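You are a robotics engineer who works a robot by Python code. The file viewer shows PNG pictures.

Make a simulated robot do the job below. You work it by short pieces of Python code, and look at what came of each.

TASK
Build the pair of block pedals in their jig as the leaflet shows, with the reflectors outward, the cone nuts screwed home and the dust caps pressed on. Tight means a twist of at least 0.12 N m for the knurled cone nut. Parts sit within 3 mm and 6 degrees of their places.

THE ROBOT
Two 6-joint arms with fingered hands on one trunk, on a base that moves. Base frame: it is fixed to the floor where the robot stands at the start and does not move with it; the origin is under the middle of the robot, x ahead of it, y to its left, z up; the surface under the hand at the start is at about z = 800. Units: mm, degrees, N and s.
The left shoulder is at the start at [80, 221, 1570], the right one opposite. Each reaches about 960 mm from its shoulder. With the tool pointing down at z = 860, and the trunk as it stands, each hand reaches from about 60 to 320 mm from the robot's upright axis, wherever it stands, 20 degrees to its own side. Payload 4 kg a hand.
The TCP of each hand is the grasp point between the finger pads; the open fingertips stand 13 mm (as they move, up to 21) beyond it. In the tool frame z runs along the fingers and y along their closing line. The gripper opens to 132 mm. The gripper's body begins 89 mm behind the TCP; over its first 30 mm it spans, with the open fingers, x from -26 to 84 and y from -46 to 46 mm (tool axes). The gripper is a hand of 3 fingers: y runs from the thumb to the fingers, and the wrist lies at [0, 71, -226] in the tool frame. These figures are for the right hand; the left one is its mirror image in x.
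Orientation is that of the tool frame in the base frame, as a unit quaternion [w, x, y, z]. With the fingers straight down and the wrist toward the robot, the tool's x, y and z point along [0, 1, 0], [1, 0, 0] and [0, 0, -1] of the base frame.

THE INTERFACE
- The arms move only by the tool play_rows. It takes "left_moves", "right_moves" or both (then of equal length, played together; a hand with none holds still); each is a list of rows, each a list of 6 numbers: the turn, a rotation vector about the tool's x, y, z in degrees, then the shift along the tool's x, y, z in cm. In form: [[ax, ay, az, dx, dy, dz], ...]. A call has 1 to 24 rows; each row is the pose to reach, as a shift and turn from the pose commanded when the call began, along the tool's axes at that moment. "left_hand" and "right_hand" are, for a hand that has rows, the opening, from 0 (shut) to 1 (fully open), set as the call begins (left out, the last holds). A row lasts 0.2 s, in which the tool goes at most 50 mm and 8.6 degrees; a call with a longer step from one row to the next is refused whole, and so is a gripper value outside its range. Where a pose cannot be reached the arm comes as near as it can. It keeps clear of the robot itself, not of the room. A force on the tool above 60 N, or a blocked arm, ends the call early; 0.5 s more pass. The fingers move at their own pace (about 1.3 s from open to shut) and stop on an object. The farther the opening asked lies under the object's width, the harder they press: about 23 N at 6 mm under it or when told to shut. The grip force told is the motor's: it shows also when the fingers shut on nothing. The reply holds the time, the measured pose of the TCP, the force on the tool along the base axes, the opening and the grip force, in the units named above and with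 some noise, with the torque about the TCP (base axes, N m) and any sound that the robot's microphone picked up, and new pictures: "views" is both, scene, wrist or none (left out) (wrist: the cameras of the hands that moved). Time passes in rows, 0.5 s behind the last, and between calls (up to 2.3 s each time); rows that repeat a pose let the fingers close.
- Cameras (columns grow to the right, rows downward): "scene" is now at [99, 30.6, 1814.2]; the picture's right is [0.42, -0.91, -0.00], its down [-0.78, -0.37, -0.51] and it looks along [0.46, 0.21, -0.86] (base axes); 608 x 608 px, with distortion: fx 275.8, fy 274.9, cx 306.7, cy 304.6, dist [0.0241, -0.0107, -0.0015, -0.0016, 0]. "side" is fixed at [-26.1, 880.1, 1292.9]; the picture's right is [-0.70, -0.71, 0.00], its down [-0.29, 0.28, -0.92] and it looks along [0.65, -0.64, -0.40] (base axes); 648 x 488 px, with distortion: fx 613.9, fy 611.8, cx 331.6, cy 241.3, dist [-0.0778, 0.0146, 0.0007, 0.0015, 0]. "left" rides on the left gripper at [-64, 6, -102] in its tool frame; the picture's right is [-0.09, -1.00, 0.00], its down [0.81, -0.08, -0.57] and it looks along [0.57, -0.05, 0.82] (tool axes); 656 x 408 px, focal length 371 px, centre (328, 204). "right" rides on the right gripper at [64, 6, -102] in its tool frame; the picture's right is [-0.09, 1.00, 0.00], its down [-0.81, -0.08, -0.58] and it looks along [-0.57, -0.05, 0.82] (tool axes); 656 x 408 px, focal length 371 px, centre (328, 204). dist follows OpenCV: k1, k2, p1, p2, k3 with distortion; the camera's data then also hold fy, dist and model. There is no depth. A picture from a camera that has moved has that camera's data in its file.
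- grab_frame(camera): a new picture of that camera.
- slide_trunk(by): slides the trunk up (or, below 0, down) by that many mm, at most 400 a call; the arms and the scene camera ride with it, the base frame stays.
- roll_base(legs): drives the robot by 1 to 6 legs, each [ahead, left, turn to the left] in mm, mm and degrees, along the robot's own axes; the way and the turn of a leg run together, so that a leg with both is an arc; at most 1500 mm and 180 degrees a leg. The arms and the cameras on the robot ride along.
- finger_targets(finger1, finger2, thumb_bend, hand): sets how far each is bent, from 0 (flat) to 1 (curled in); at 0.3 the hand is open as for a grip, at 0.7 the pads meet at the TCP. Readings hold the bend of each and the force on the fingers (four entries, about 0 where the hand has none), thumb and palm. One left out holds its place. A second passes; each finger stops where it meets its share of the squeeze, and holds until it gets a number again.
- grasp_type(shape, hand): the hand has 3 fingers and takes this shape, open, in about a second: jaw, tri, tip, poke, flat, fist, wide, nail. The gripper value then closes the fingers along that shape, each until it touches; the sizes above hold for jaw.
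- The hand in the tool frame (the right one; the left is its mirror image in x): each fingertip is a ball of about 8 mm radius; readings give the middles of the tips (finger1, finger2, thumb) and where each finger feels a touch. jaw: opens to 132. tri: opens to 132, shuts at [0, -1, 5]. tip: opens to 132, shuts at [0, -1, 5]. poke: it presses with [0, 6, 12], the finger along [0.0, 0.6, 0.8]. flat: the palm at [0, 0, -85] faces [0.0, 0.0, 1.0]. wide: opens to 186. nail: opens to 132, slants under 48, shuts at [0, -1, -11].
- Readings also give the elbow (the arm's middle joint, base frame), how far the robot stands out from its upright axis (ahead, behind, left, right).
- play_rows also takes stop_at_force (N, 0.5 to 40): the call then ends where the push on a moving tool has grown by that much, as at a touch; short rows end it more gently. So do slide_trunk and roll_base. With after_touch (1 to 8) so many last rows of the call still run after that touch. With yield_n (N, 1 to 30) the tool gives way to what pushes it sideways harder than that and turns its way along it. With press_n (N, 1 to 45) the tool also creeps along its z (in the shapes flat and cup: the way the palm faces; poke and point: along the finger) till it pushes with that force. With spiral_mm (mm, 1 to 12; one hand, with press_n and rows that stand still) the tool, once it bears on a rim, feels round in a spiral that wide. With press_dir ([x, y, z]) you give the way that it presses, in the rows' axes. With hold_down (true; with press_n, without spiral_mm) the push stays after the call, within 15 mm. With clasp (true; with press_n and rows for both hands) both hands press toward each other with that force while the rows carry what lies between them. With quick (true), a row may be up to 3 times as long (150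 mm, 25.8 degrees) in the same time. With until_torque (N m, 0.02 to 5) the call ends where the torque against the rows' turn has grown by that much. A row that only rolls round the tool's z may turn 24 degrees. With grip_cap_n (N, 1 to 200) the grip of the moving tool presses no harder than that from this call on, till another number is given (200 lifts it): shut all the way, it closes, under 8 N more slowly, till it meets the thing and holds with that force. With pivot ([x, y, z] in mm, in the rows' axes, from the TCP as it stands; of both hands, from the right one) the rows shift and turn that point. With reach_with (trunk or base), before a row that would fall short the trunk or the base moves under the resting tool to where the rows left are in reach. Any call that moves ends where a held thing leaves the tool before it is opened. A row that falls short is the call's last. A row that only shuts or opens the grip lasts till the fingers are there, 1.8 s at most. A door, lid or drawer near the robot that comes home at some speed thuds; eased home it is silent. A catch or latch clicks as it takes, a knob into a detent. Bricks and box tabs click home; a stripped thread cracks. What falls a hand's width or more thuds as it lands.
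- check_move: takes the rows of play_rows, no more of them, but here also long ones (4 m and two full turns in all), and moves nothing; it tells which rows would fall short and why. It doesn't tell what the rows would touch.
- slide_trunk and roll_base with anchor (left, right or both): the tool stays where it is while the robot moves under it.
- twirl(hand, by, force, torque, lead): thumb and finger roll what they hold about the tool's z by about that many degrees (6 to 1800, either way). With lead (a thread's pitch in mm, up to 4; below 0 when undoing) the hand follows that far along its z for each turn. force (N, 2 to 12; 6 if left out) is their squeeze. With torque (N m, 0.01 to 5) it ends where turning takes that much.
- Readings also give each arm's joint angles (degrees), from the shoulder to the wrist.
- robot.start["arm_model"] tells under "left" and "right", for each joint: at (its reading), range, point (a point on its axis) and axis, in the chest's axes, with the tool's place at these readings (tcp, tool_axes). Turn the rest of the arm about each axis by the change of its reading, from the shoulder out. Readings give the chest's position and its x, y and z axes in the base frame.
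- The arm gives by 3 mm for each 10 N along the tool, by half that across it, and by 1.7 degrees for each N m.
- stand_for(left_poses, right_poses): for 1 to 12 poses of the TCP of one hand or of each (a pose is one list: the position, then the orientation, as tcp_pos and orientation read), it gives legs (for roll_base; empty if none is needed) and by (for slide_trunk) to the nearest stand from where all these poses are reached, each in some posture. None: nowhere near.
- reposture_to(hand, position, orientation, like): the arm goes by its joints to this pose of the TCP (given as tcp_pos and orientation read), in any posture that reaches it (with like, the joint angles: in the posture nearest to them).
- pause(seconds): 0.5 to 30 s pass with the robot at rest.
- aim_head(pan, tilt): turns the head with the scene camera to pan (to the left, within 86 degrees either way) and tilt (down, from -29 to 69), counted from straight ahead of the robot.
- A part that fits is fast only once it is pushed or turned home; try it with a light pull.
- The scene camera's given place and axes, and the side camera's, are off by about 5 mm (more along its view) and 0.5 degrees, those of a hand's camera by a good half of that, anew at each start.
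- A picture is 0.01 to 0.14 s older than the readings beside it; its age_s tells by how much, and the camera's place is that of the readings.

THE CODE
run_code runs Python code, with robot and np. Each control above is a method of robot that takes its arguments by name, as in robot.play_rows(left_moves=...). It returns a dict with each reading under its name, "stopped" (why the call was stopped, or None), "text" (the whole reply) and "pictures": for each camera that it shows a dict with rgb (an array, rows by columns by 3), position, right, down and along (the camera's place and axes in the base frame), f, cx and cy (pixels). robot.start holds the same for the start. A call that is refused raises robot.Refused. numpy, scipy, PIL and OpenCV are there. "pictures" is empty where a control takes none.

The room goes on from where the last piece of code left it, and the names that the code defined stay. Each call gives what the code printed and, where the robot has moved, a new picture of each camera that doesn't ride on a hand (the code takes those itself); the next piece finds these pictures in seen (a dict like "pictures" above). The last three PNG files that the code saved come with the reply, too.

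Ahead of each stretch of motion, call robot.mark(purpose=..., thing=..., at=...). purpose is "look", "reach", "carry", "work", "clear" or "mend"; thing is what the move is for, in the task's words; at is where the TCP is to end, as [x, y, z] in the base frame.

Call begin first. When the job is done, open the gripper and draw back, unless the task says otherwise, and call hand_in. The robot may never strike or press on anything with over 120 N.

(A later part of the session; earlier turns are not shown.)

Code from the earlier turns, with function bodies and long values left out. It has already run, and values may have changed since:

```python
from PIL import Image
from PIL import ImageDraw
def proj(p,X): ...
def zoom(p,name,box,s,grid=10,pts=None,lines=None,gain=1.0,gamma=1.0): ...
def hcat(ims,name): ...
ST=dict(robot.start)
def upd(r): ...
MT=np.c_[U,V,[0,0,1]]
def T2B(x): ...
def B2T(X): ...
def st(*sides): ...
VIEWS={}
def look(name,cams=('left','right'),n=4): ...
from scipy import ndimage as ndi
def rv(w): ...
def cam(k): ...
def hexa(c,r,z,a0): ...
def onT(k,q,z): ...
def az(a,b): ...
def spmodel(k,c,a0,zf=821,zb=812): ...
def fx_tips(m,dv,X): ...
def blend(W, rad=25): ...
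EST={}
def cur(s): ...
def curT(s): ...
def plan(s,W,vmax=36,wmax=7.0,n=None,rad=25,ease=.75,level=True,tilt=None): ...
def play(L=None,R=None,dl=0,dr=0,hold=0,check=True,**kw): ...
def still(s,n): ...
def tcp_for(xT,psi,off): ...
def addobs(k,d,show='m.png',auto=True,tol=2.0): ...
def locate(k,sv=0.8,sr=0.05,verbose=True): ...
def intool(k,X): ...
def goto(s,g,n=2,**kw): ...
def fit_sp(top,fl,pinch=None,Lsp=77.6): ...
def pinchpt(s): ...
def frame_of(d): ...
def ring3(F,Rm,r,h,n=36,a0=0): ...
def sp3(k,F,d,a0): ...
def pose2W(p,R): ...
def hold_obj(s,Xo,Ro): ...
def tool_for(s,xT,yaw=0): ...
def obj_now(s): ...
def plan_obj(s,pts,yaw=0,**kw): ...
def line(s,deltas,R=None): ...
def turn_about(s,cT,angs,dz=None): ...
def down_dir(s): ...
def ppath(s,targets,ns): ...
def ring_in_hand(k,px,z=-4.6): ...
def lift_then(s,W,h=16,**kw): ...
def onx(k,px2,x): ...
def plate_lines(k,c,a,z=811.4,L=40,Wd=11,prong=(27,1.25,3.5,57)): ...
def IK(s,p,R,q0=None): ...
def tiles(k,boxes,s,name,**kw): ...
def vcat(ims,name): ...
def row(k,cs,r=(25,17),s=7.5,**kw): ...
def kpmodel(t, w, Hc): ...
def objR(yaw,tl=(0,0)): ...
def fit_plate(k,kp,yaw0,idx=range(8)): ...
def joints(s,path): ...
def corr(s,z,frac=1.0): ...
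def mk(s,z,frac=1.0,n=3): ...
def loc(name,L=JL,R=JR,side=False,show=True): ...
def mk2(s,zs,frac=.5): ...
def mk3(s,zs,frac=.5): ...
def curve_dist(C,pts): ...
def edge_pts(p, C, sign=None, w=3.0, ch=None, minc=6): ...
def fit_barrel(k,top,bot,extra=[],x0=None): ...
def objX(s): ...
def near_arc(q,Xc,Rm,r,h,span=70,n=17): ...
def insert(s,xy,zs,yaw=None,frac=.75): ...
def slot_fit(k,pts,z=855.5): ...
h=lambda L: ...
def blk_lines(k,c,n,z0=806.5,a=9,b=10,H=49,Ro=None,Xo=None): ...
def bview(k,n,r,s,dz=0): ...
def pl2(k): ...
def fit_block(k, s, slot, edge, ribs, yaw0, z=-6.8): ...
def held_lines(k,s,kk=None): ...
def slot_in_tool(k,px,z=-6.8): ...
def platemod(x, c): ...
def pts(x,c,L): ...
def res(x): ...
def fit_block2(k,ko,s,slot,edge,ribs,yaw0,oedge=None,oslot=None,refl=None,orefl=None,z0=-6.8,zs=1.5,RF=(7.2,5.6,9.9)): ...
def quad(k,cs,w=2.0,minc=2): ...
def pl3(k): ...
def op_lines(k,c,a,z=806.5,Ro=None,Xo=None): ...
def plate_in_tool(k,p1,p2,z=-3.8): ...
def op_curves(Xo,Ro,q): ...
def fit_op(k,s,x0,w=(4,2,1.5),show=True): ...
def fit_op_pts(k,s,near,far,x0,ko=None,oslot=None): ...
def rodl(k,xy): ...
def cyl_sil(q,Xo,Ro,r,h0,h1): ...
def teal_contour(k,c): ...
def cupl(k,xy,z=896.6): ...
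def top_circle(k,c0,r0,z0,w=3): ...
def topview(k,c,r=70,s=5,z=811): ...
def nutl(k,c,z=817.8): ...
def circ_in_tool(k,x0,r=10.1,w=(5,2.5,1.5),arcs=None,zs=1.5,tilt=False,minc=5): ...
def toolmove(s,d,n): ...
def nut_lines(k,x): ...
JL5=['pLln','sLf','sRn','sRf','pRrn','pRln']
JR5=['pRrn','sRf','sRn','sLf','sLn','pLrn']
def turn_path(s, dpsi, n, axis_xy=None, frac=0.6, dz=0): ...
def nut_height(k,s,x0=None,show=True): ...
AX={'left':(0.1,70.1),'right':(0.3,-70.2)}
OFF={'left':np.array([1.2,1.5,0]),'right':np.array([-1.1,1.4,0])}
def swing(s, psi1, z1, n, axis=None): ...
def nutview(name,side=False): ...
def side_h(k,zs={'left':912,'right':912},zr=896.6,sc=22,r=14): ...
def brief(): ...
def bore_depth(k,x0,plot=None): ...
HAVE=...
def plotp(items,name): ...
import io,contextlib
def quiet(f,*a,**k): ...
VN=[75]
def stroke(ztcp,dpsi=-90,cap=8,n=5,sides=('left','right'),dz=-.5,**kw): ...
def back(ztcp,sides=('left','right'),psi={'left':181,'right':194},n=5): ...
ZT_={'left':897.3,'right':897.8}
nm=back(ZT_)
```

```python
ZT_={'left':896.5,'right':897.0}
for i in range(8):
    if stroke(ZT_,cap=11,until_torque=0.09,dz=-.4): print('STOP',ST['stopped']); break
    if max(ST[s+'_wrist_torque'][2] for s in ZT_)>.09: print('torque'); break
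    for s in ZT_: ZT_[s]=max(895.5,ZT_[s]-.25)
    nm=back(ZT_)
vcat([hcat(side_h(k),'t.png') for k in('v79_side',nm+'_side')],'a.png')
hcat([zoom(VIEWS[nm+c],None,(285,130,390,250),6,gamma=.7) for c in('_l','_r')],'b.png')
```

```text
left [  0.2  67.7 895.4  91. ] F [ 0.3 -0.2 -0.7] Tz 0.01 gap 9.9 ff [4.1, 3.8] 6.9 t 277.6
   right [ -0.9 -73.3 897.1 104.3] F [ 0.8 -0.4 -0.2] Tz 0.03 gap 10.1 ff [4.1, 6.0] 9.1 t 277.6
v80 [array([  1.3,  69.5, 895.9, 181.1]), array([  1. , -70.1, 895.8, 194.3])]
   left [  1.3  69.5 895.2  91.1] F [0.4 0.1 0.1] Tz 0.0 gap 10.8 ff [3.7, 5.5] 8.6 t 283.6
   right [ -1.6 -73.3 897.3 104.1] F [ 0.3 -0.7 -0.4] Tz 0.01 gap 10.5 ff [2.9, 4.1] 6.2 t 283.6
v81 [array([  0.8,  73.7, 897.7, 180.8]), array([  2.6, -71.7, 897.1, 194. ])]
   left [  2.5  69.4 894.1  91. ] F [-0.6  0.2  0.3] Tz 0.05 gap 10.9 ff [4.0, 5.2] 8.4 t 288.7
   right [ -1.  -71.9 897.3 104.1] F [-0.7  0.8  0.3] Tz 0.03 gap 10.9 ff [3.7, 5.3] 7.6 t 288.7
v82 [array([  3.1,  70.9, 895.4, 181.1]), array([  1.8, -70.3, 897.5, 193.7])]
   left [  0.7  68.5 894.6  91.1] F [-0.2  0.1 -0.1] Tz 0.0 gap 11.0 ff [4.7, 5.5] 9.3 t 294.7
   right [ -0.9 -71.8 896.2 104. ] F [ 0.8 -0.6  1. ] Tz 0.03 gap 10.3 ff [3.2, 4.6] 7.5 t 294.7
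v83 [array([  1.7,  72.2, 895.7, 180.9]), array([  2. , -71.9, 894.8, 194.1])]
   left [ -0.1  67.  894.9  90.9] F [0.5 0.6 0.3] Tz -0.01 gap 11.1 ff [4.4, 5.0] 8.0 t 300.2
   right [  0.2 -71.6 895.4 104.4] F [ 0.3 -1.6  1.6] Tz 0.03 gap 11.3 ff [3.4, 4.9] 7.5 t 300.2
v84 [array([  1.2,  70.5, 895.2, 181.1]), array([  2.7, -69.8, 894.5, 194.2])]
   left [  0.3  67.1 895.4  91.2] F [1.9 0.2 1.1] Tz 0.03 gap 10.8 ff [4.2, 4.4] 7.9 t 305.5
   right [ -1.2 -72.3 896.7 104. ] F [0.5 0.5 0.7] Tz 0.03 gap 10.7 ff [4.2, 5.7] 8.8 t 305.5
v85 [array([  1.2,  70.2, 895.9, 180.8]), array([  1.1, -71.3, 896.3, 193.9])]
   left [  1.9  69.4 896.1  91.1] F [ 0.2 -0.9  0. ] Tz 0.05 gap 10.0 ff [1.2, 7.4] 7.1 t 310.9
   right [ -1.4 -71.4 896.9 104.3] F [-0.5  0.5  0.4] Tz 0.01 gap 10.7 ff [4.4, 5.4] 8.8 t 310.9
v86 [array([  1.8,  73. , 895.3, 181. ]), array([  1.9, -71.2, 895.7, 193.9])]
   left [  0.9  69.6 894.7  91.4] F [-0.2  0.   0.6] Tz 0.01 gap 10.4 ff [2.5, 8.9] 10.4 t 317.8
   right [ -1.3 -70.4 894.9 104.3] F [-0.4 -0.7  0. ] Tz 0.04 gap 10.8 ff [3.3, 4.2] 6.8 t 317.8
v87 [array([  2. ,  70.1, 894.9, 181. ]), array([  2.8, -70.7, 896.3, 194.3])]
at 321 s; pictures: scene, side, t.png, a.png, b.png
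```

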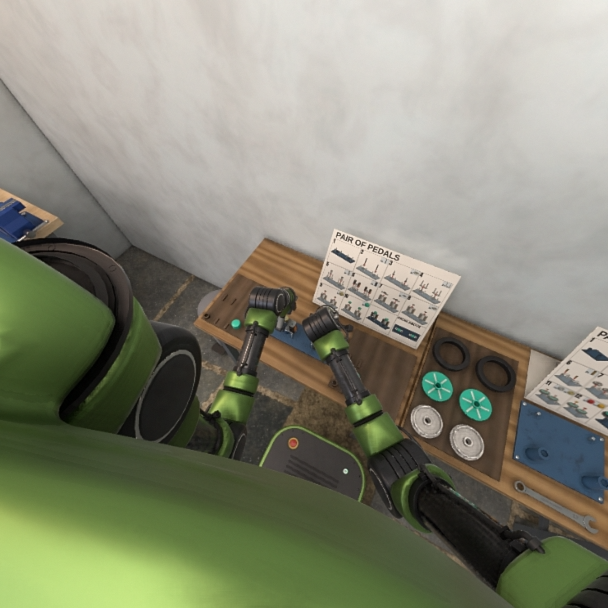

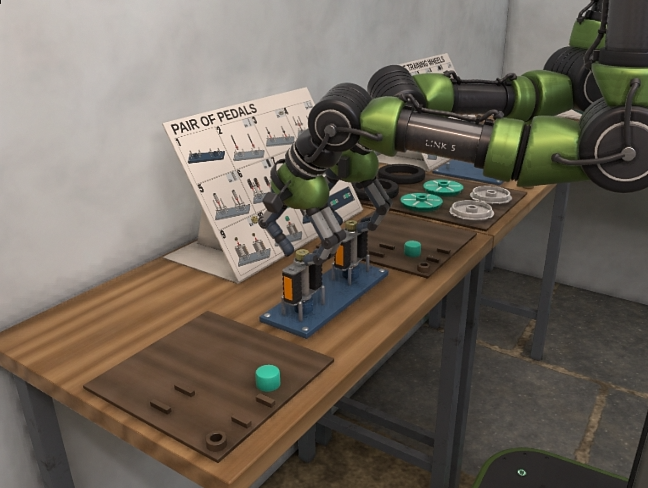

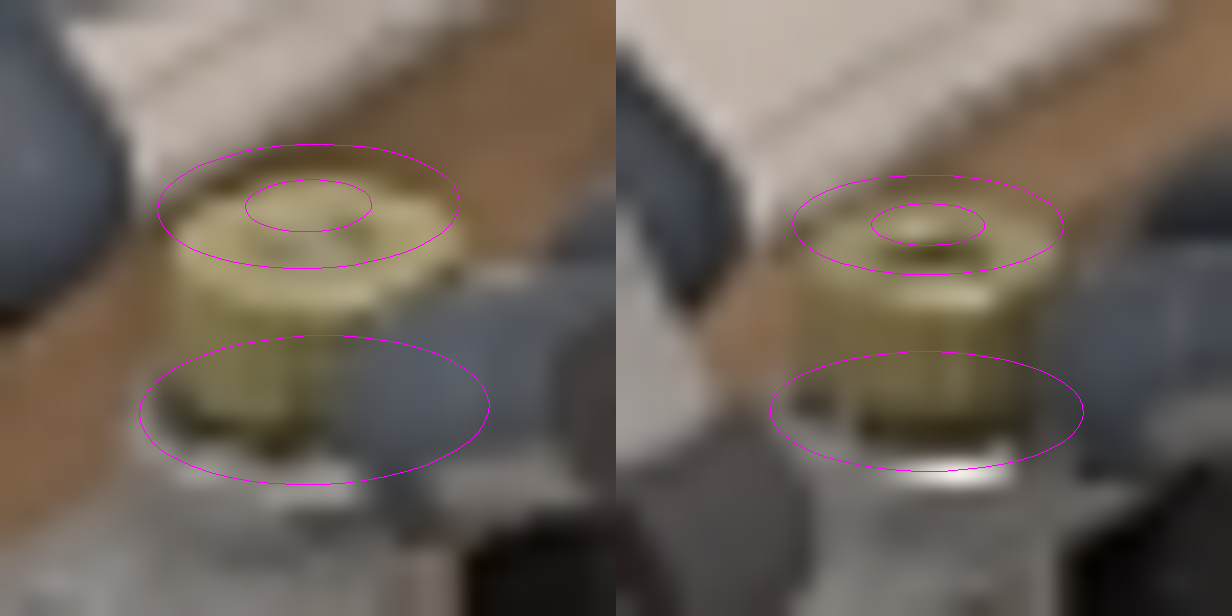

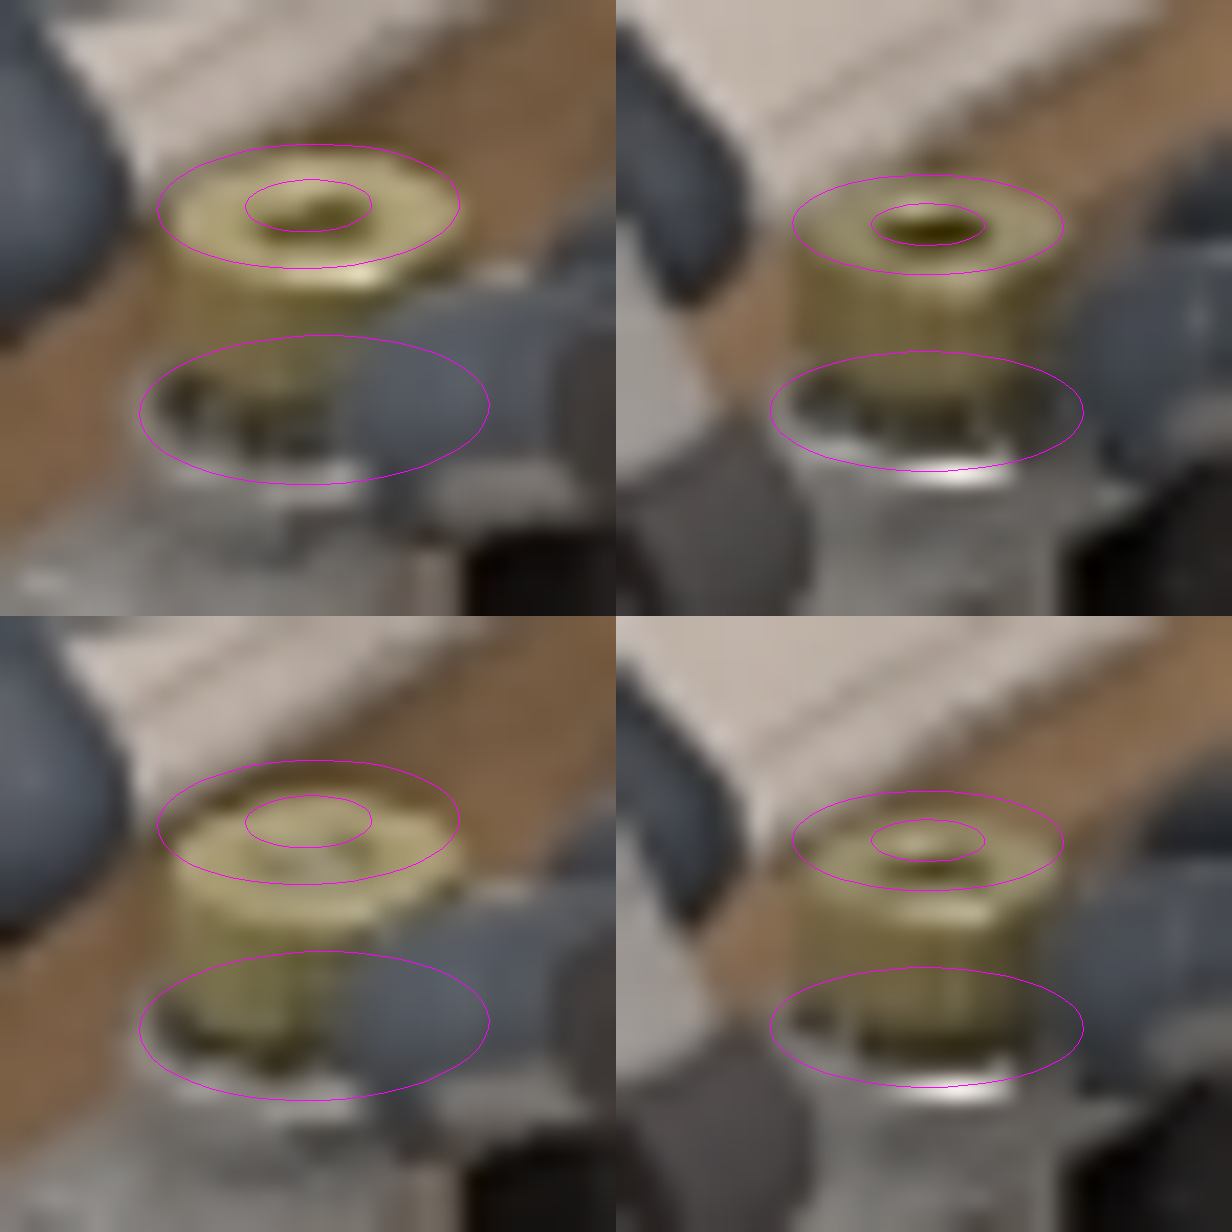

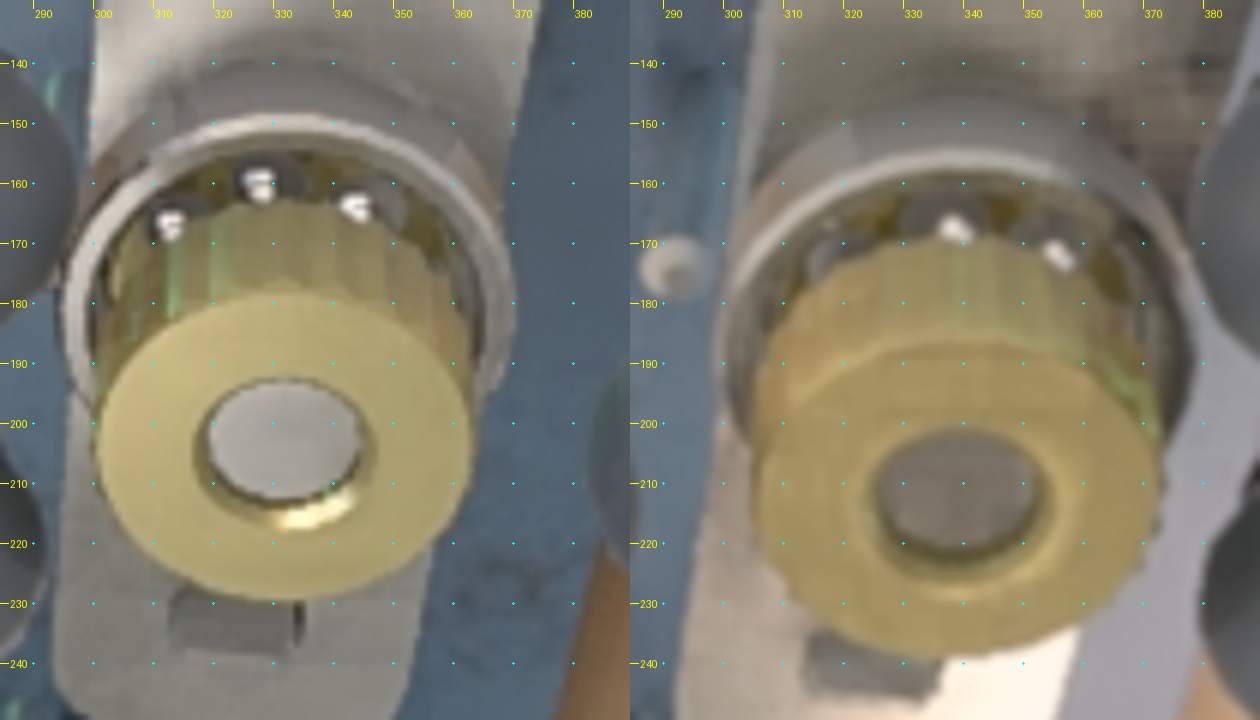

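```python
ZT_={'left':895.5,'right':895.7}
for i in range(6):
    if stroke(ZT_,cap=11,until_torque=0.09,dz=-.3): print('STOP',ST['stopped']); break
    if max(ST[s+'_wrist_torque'][2] for s in ZT_)>.09: print('torque'); break
    nm=back(ZT_)
st(); print(ST['left_touch'],ST['right_touch'])
look('w1',['left','right','side'])
hcat([zoom(VIEWS['w1'+c],None,(285,130,390,250),6,gamma=.7) for c in('_l','_r')],'b.png')
```

```text
>> ['stopped in row 6 (left hand): the torque grew by the amount asked; the commanded pose is now the measured one']
   left [  0.7  67.7 895.8  99.7] F [ 0.6  0.6 -0.8] Tz 0.07 gap 11.4 ff [6.6, 5.1] 8.2 t 324.2
   right [ -1.7 -71.1 894.9 112.1] F [0.9 0.1 0.4] Tz 0.0 gap 10.0 ff [3.1, 5.1] 7.1 t 324.2
STOP stopped in row 6 (left hand): the torque grew by the amount asked; the commanded pose is now the measured one
left T [  0.68  67.72 895.8 ] psi 99.7 tilt [0.58 0.1 ] F [ 0.64  0.58 -0.8 ] Tq [-0.    0.03  0.07] gap 11.4 gf 11.4 
   tips [[-12.8, 13.7, -11.0], [11.9, 12.3, -12.1], [0.1, -15.1, -12.3]] ff [6.6, 5.1, 0.0, 0.1, 8.2, 0.1] q [  20.    1.   96.   40. -103.   84.]
right T [ -1.66 -71.1  894.9 ] psi 112.1 tilt [0.31 0.37] F [0.94 0.1  0.4 ] Tq [ 0.01 -0.04  0.  ] gap 10.0 gf 7.1 
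   tips [[11.7, 12.6, -10.2], [-11.5, 13.0, -11.4], [0.3, -14.4, -12.2]] ff [3.1, 5.1, 0.1, 0.1, 7.1, 0.0] q [ -52.   28.   59.  -35. -107.  -62.]
t 324.2 stopped stopped in row 6 (left hand): the torque grew by the amount asked; the commanded pose is now the measured one
[[-8.9, 10.3, -11.5], [6.6, 8.4, -11.4], [1.1, -7.0, -13.3]] [[7.4, 9.2, -11.0], [-8.1, 9.1, -11.5], [-0.3, -7.1, -11.8]]
at 324 s; pictures: scene, side, b.png
```

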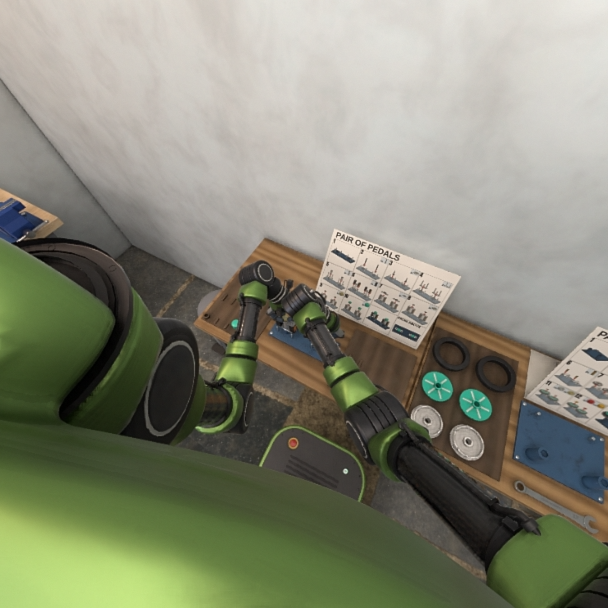

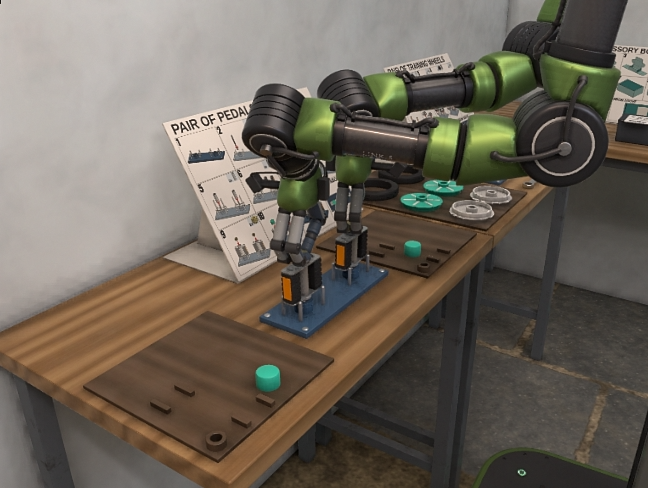

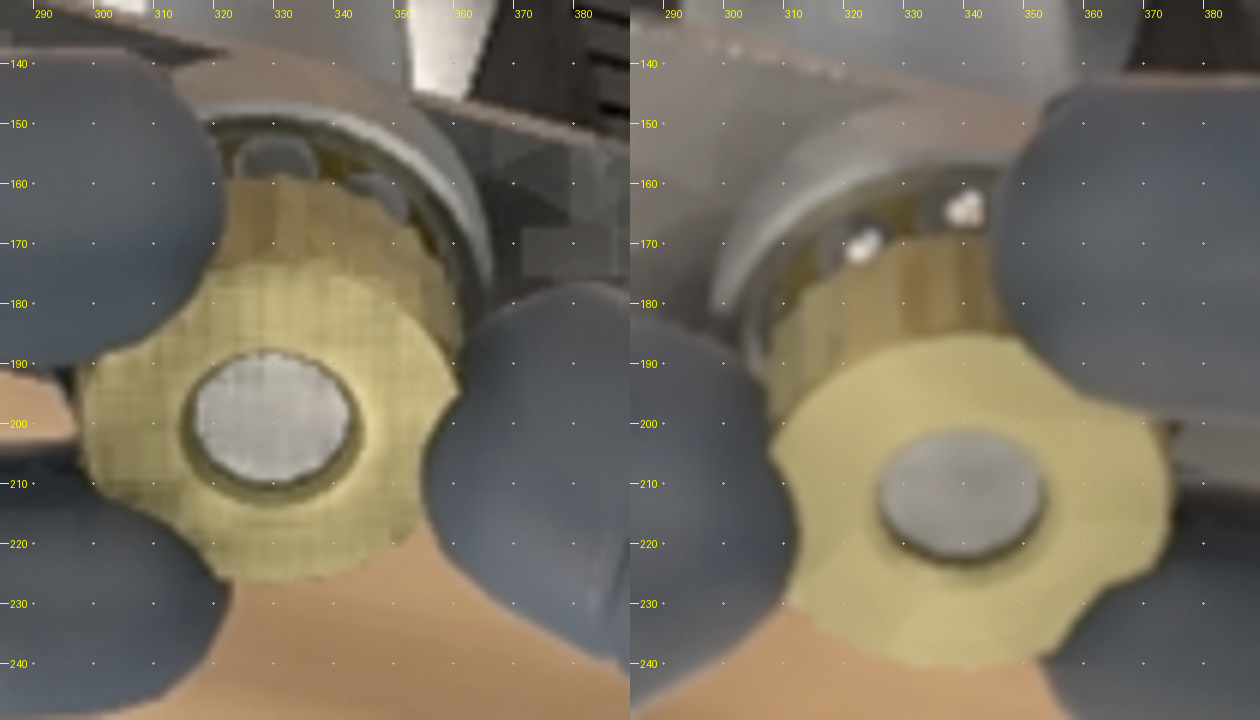

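```python
EST.clear()
ZT_={'left':894.9,'right':895.4}
nm=back(ZT_,psi={'left':145,'right':194})
for i in range(6):
    if stroke(ZT_,cap=11,until_torque=0.09,dz=-.3,sides=('right',)): print('STOP',ST['stopped']); break
    if ST['right_wrist_torque'][2]>.09: print('torque'); break
    nm=back(ZT_,sides=('right',))
st(); print(ST['left_touch'],ST['right_touch'])
look('w2',['left','right','side'])
hcat([zoom(VIEWS['w2'+c],None,(285,130,390,250),6,gamma=.7) for c in('_l','_r')],'b.png')
vcat([zoom(VIEWS[k],None,(0,0,656,408),1.5,grid=0) for k in('w2_l','w2_r')],'a.png')
```

```text
v88 [array([  0.4,  71.1, 893.2, 146. ]), array([  2.6, -71.3, 894.9, 194.2])]
   left [  3.3  72.5 893.5 145.2] F [1.  0.5 0.5] Tz -0.02 gap 27.0 ff [0.1, 0.0] 0.0 t 329.1
   right [ -1.  -72.1 895.3 104.3] F [-0.7 -0.   0.7] Tz 0.0 gap 9.0 ff [1.2, 7.4] 6.7 t 329.1
v89 [array([  2.2, -71.2, 894.9, 193.9])]
   left [  3.   72.4 893.5 145.2] F [-0.2  0.   0.2] Tz 0.02 gap 27.0 ff [0.1, 0.0] 0.1 t 334.9
   right [ -1.2 -72.5 896.8 104.3] F [0.3 0.3 0.1] Tz 0.02 gap 11.6 ff [4.0, 5.6] 6.3 t 334.9
v90 [array([  1.2, -69.8, 896. , 194.3])]
   left [  3.   72.3 893.6 145.2] F [-0.2 -0.4  0. ] Tz 0.0 gap 27.0 ff [0.1, 0.0] 0.0 t 340.3
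   right [ -1.3 -70.5 897.6 104.1] F [-1.5  0.8 -0.1] Tz 0.08 gap 11.6 ff [5.4, 6.5] 7.8 t 340.3
v91 [array([  2.6, -71.4, 897. , 194.1])]
   left [  3.   72.3 893.6 145.2] F [-0.5 -0.3  0.1] Tz 0.02 gap 27.0 ff [0.1, 0.0] 0.0 t 345.6
   right [ -1.2 -71.1 895.2 104. ] F [-0.4  0.7  0.3] Tz 0.05 gap 10.6 ff [2.8, 7.5] 7.6 t 345.6
v92 [array([  2.4, -70.2, 893.8, 193.8])]
>> ['stopped in row 5 (right hand): the torque grew by the amount asked; the commanded pose is now the measured one']
   left [  2.8  72.3 893.8 145.2] F [-0.1  0.6 -0.2] Tz 0.03 gap 27.0 ff [0.0, 0.0] 0.0 t 350.8
   right [ -0.7 -72.9 895.6 150.7] F [-0.6  0.5 -0.8] Tz 0.06 gap 10.1 ff [4.9, 6.5] 8.0 t 350.8
STOP stopped in row 5 (right hand): the torque grew by the amount asked; the commanded pose is now the measured one
left T [  2.8   72.27 893.8 ] psi 145.2 tilt [0.21 0.08] F [-0.07  0.63 -0.2 ] Tq [0.02 0.05 0.03] gap 27.0 gf 0.0 
   tips [[-11.7, 22.2, -9.7], [12.3, 21.6, -10.5], [0.1, -23.8, -12.0]] ff [0.0, 0.0, 0.1, 0.0, 0.0, 0.0] q [ 19.  -7. 104.  34. -75. 121.]
right T [ -0.73 -72.94 895.6 ] psi 150.7 tilt [-0.2   0.16] F [-0.6   0.54 -0.8 ] Tq [ 0.01 -0.    0.06] gap 10.1 gf 10.5 
   tips [[12.0, 12.2, -10.5], [-12.0, 15.4, -11.1], [-0.3, -13.5, -11.6]] ff [4.9, 6.5, 0.0, 0.0, 8.0, 0.0] q [-52.  20.  72. -40. -88. -95.]
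t 350.8 stopped stopped in row 5 (right hand): the torque grew by the amount asked; the commanded pose is now the measured one
[[-8.9, 10.3, -11.5], [6.6, 8.4, -11.4], [1.1, -7.0, -13.3]] [[6.9, 7.8, -12.3], [-8.1, 11.3, -11.2], [1.2, -6.1, -11.6]]
at 351 s; pictures: scene, side, b.png, a.png
```

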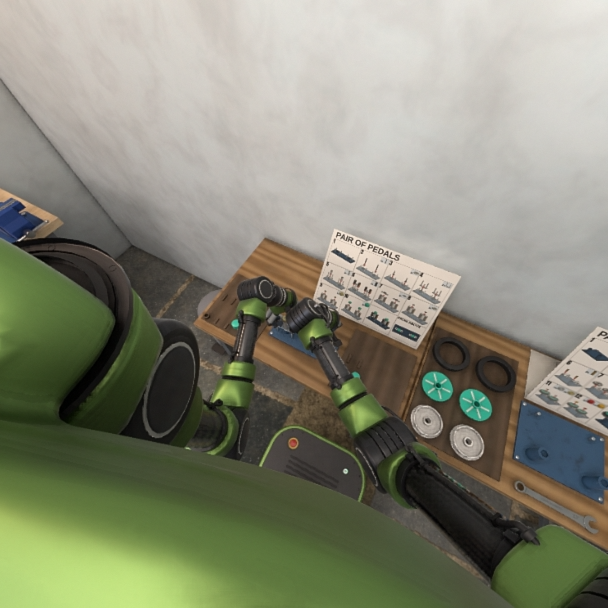

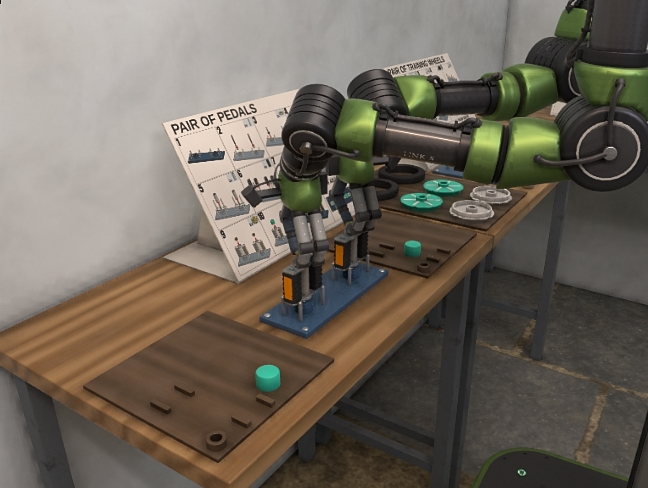

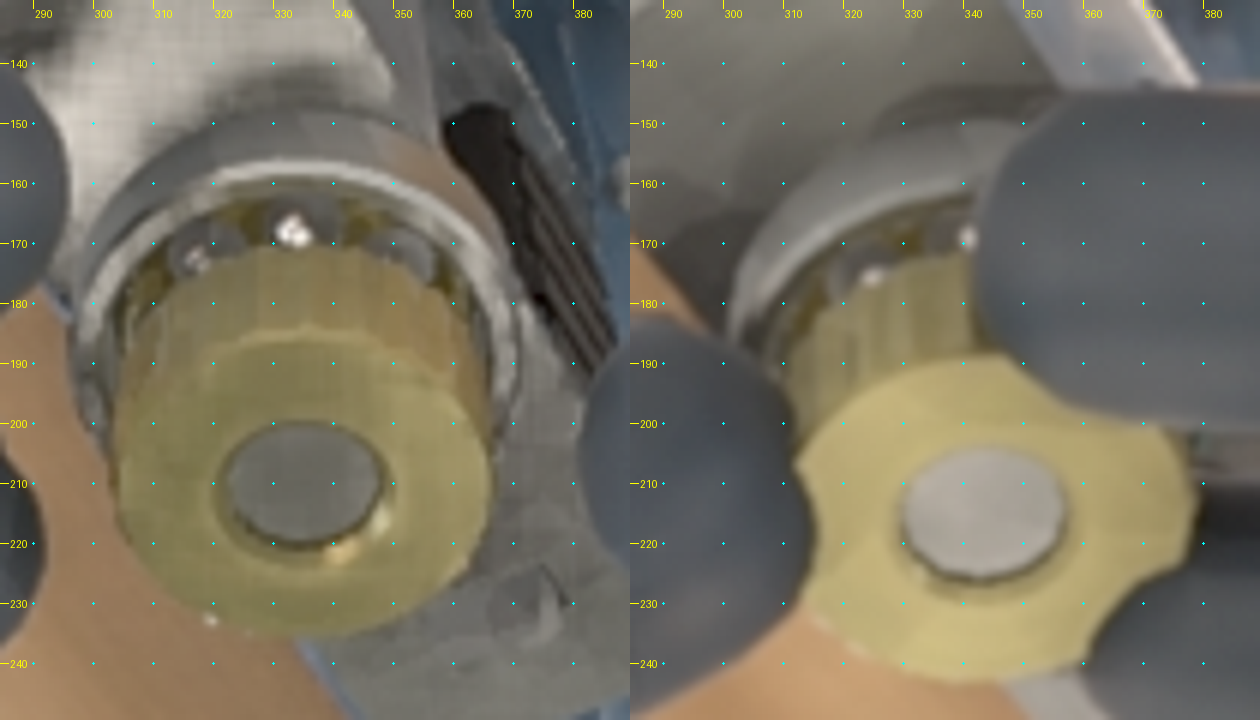

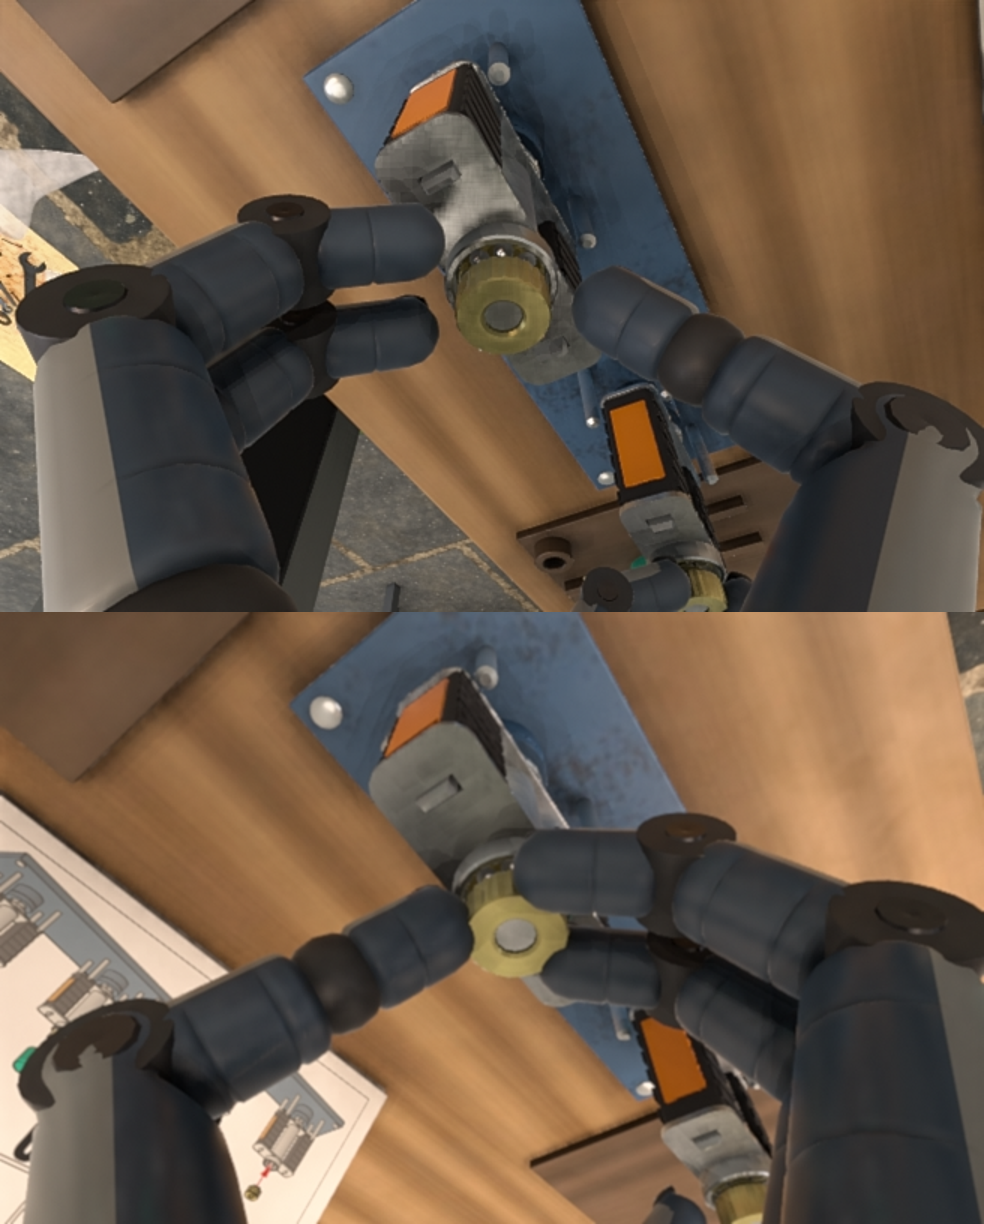

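```python
EST.clear()
it=addobs('w2_l',{'sLn':(452,117),'pLlf':(665,97),'pLrf':(784,321),'sRn':(806,638),'pRln':(790,563)}); locate('w2_l')
def slow_turn(s,dpsi,n,pre=1,shift=(0,0,0)):
    t,R=cur(s); a=t+R@OFF[s]+MT@np.array(shift,float); out=[(a-R@OFF[s],R)]*pre
    for i in range(1,n+1):
        Rn=rv([0,0,np.radians(dpsi*i/n)])@R; out.append((a-Rn@OFF[s],Rn))
    return out
t,R=cur('left'); a0=B2T(t+R@OFF['left']); dl=(np.array([*AX['left'],895.2])-a0)*[.5,.5,.9]; print(a0,dl)
PL=slow_turn('left',0,1,pre=1,shift=dl)
play(PL,slow_turn('right',-40,16),left_hand=0,right_hand=0,grip_cap_n=20,until_torque=0.15)
st(); print(ST['left_touch'],ST['right_touch'])
look('w3',['left','right'])
hcat([zoom(VIEWS['w3'+c],None,(285,130,390,250),6,gamma=.7) for c in('_l','_r')],'b.png')
```

```text
w2_l tool [  1.59  72.49 894.26] | reading-vision [ 1.21 -0.23 -0.46] camdata-vision [ 0.48 -1.26 -0.82] rot [-0.   -0.01  0.07] 
   res {'sLn': (-0.1, -0.7), 'pLlf': (-0.5, 1.1), 'pLrf': (-0.4, -0.3), 'sRn': (0.9, -0.1), 'pRln': (2.2, 0.3)}
[ -0.33  72.36 894.25] [ 0.21 -1.13  0.86]
left T [  3.97  71.09 895.5 ] psi 145.1 tilt [0.17 0.19] F [-1.27 -0.64 -0.3 ] Tq [-0.01 -0.01  0.  ] gap 8.7 gf 16.7 
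   tips [[-12.0, 7.7, -12.1], [11.9, 16.0, -11.0], [0.4, -12.1, -13.0]] ff [1.6, 12.1, 0.0, 0.0, 12.2, 0.0] q [ 18.  -7. 104.  34. -75. 121.]
right T [ -0.69 -71.82 894.7 ] psi 111.0 tilt [-0.03  0.46] F [2.1  1.18 0.2 ] Tq [ 0.07 -0.05  0.16] gap 1.7 gf 19.7 
   tips [[12.2, 5.4, -11.9], [-12.6, 11.7, -11.1], [0.3, -7.5, -14.3]] ff [20.2, 18.3, 0.1, 0.0, 16.1, 0.0] q [ -51.   28.   58.  -34. -108.  -61.]
t 355.5 stopped None
[[-4.5, 4.7, -12.3], [10.2, 12.1, -10.6], [1.2, -6.0, -12.7]] [[9.2, 7.2, -11.7], [-9.2, 9.3, -7.5], [-0.1, -2.4, -13.5]]
at 356 s; pictures: scene, side, b.png
```

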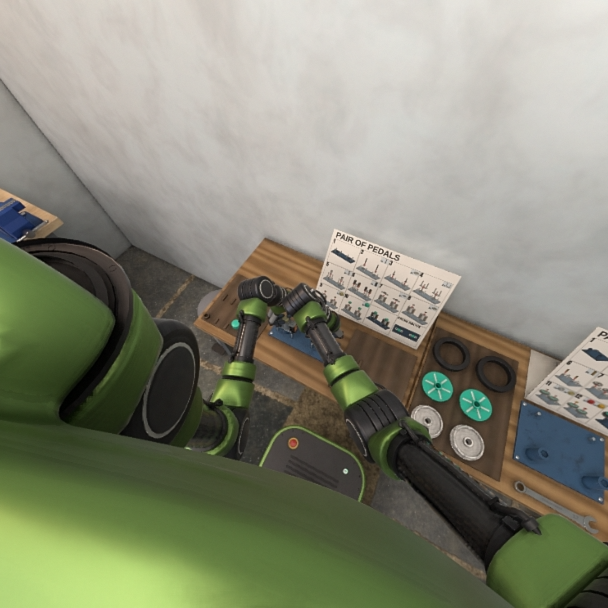

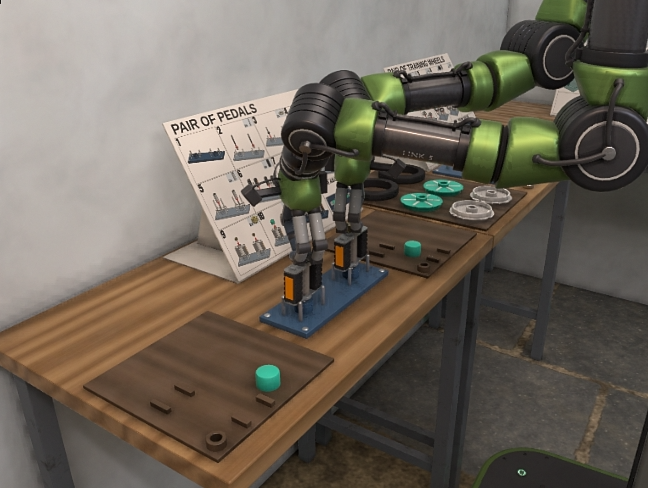

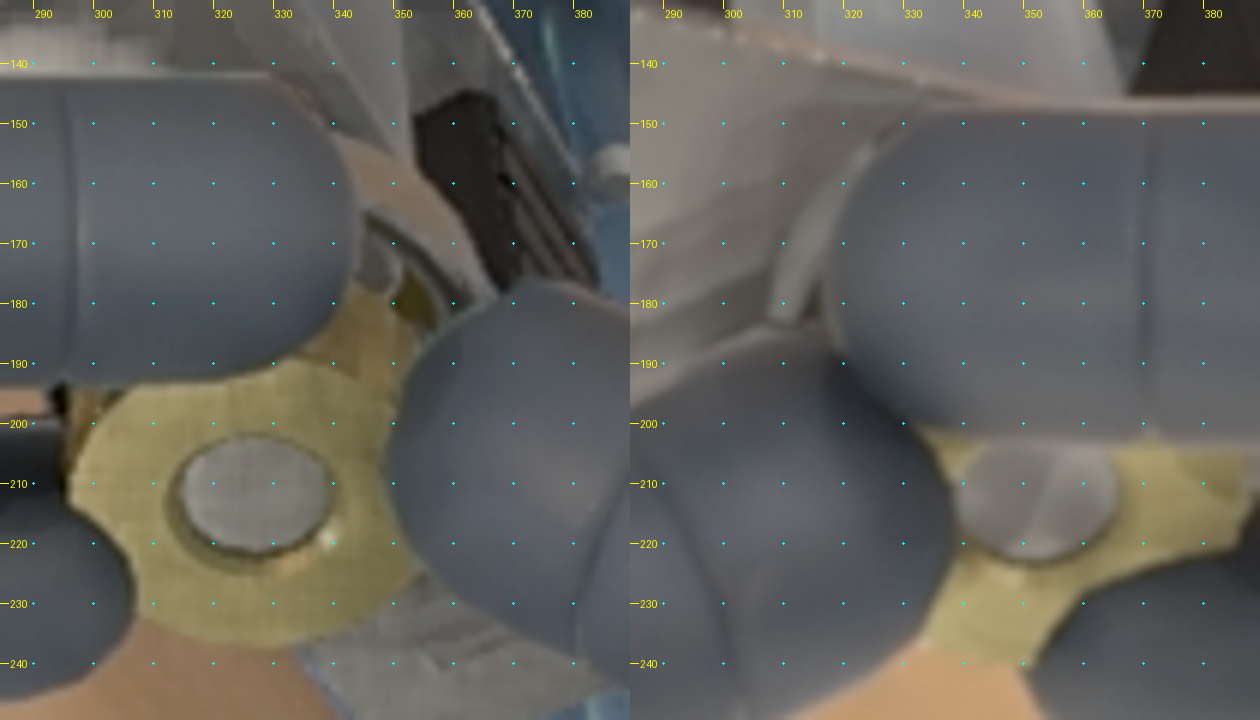

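```python
r=upd(robot.pause(seconds=0.8)); print([l for l in r['text'].split('\n') if 'force' in l or 'torque' in l or 'mean' in l or 'sound' in l])
st(); print(ST['left_touch'],ST['right_touch'])
look('w4',['left','right','side'])
vcat([zoom(VIEWS[k],None,(130,30,530,408),2.2,grid=0,gamma=.8) for k in('w4_l','w4_r')],'a.png')
zoom(VIEWS['w4_side'],'c.png',(270,205,390,335),8,grid=0,gamma=.7)
```

```text
['left_wrist_force: [0.2, 1.5, -0.6]', 'left_mean force: [-0.03, 0.33, -0.29]', 'left_wrist_torque: [0.01, 0.0, -0.02]', 'left_grasp_force: 19.9', 'left_finger forces: [1.7, 14.6, 0.1, 0.0, 15.2, 0.0]', 'right_wrist_force: [0.5, -0.4, 0.1]', 'right_mean force: [0.98, 0.29, 0.01]', 'right_wrist_torque: [-0.03, -0.03, 0.06]', 'right_grasp_force: 14.2', 'right_finger forces: [21.3, 22.7, 0.0, 0.0, 12.2, 0.0]']
left T [  3.74  70.94 895.3 ] psi 145.1 tilt [0.17 0.19] F [ 0.52  1.42 -0.6 ] Tq [ 0.01 -0.   -0.02] gap 8.7 gf 19.9 
   tips [[-12.0, 7.7, -12.1], [11.9, 16.0, -11.0], [0.4, -12.1, -13.0]] ff [1.7, 14.6, 0.1, 0.0, 15.2, 0.0] q [ 18.  -7. 104.  34. -75. 121.]
right T [ -1.73 -72.82 894.1 ] psi 110.6 tilt [-0.03  0.46] F [ 0.4 -0.5  0.1] Tq [-0.04 -0.02  0.06] gap 0.1 gf 14.2 
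   tips [[11.2, 5.2, -13.4], [-12.4, 5.5, -13.2], [0.5, -3.7, -14.6]] ff [21.3, 22.7, 0.0, 0.0, 12.2, 0.0] q [ -51.   28.   58.  -34. -108.  -61.]
t 356.3 stopped None
[[-5.1, 5.6, -12.4], [9.4, 12.3, -10.9], [1.8, -6.1, -12.9]] [[9.7, 10.2, -13.2], [-9.7, 9.1, -13.1], [0.0, -1.6, -15.4]]
at 356 s; pictures: scene, side, a.png, c.png
```

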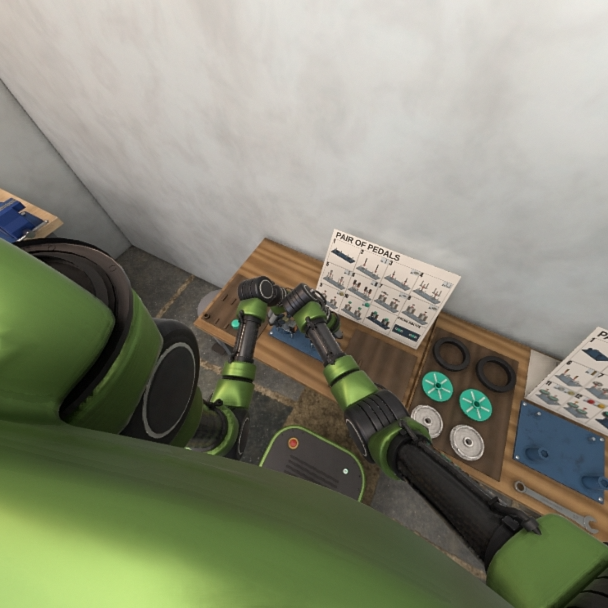

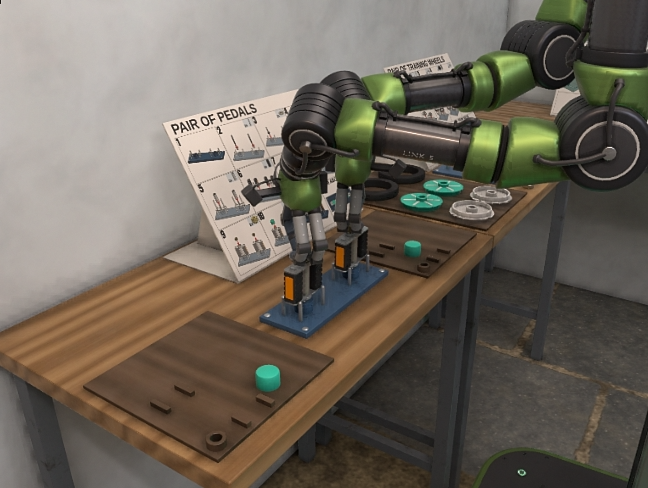

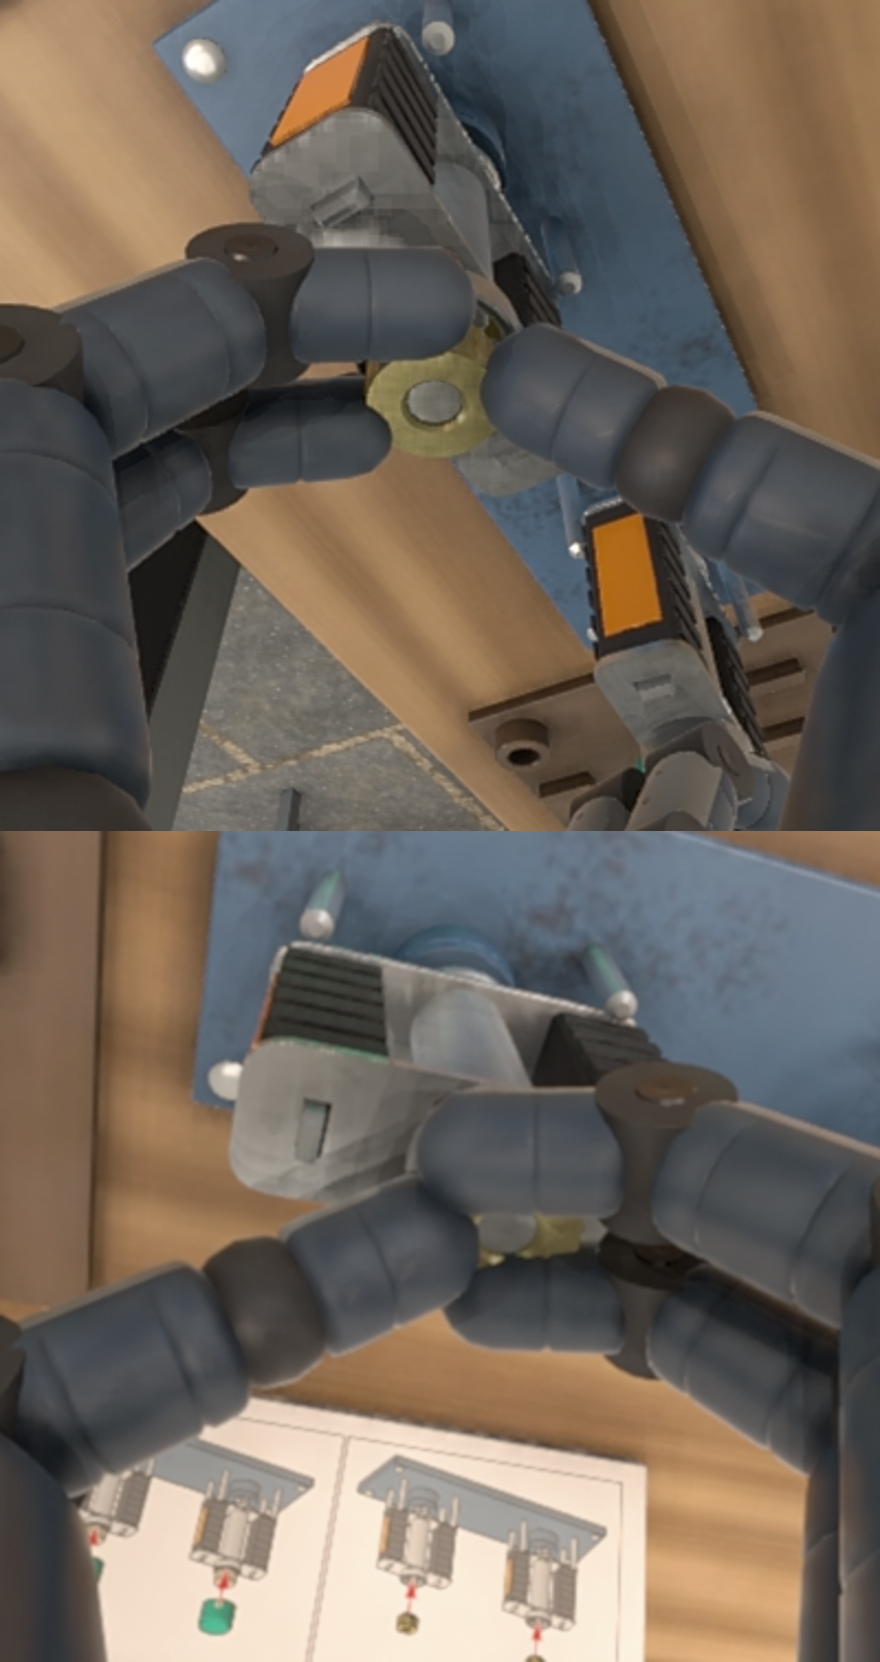

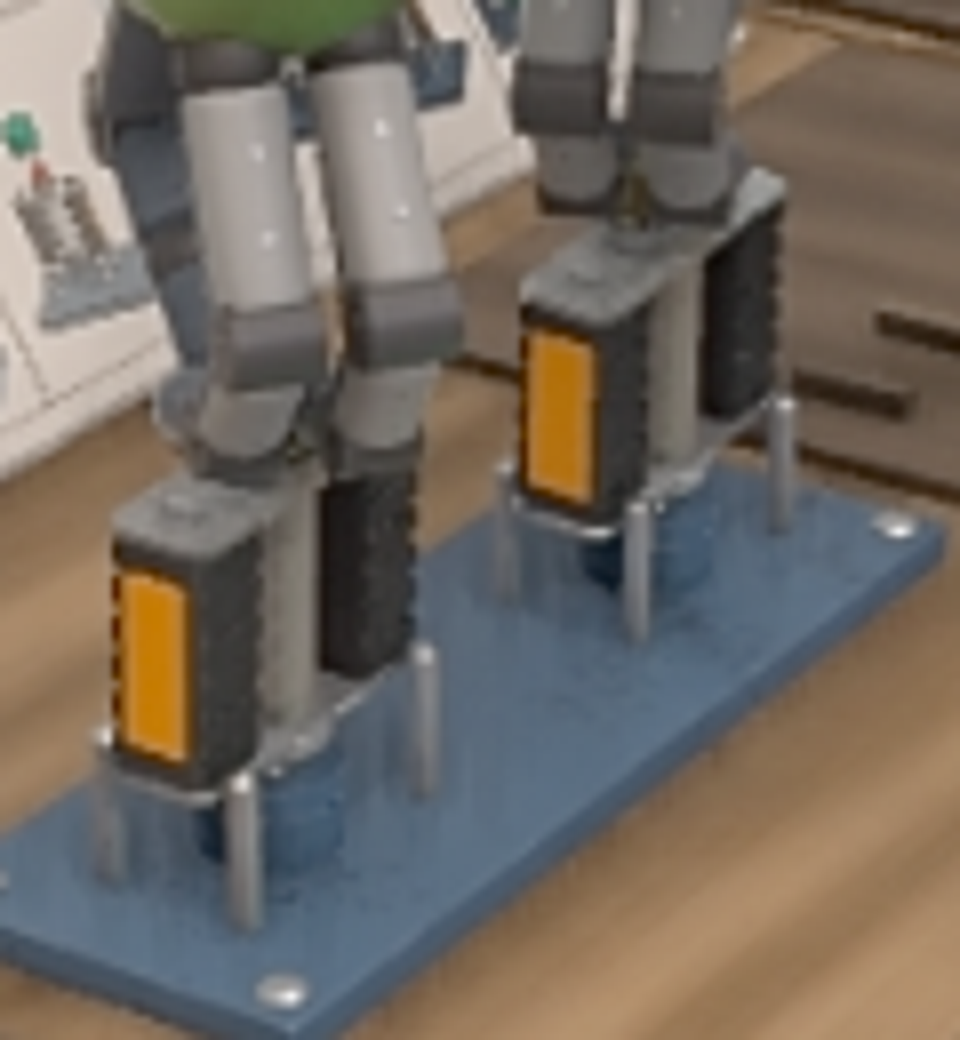

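```python
import inspect
print(brief())
```

```text
left [  3.7  70.9 895.3 145.1] F [ 0.5  1.4 -0.6] Tz -0.02 gap 8.7 ff [1.7, 14.6] 15.2 t 356.3
   right [ -1.7 -72.8 894.1 110.6] F [ 0.4 -0.5  0.1] Tz 0.06 gap 0.1 ff [21.3, 22.7] 12.2 t 356.3
None
at 356 s; pictures: none, as the robot has not moved
```

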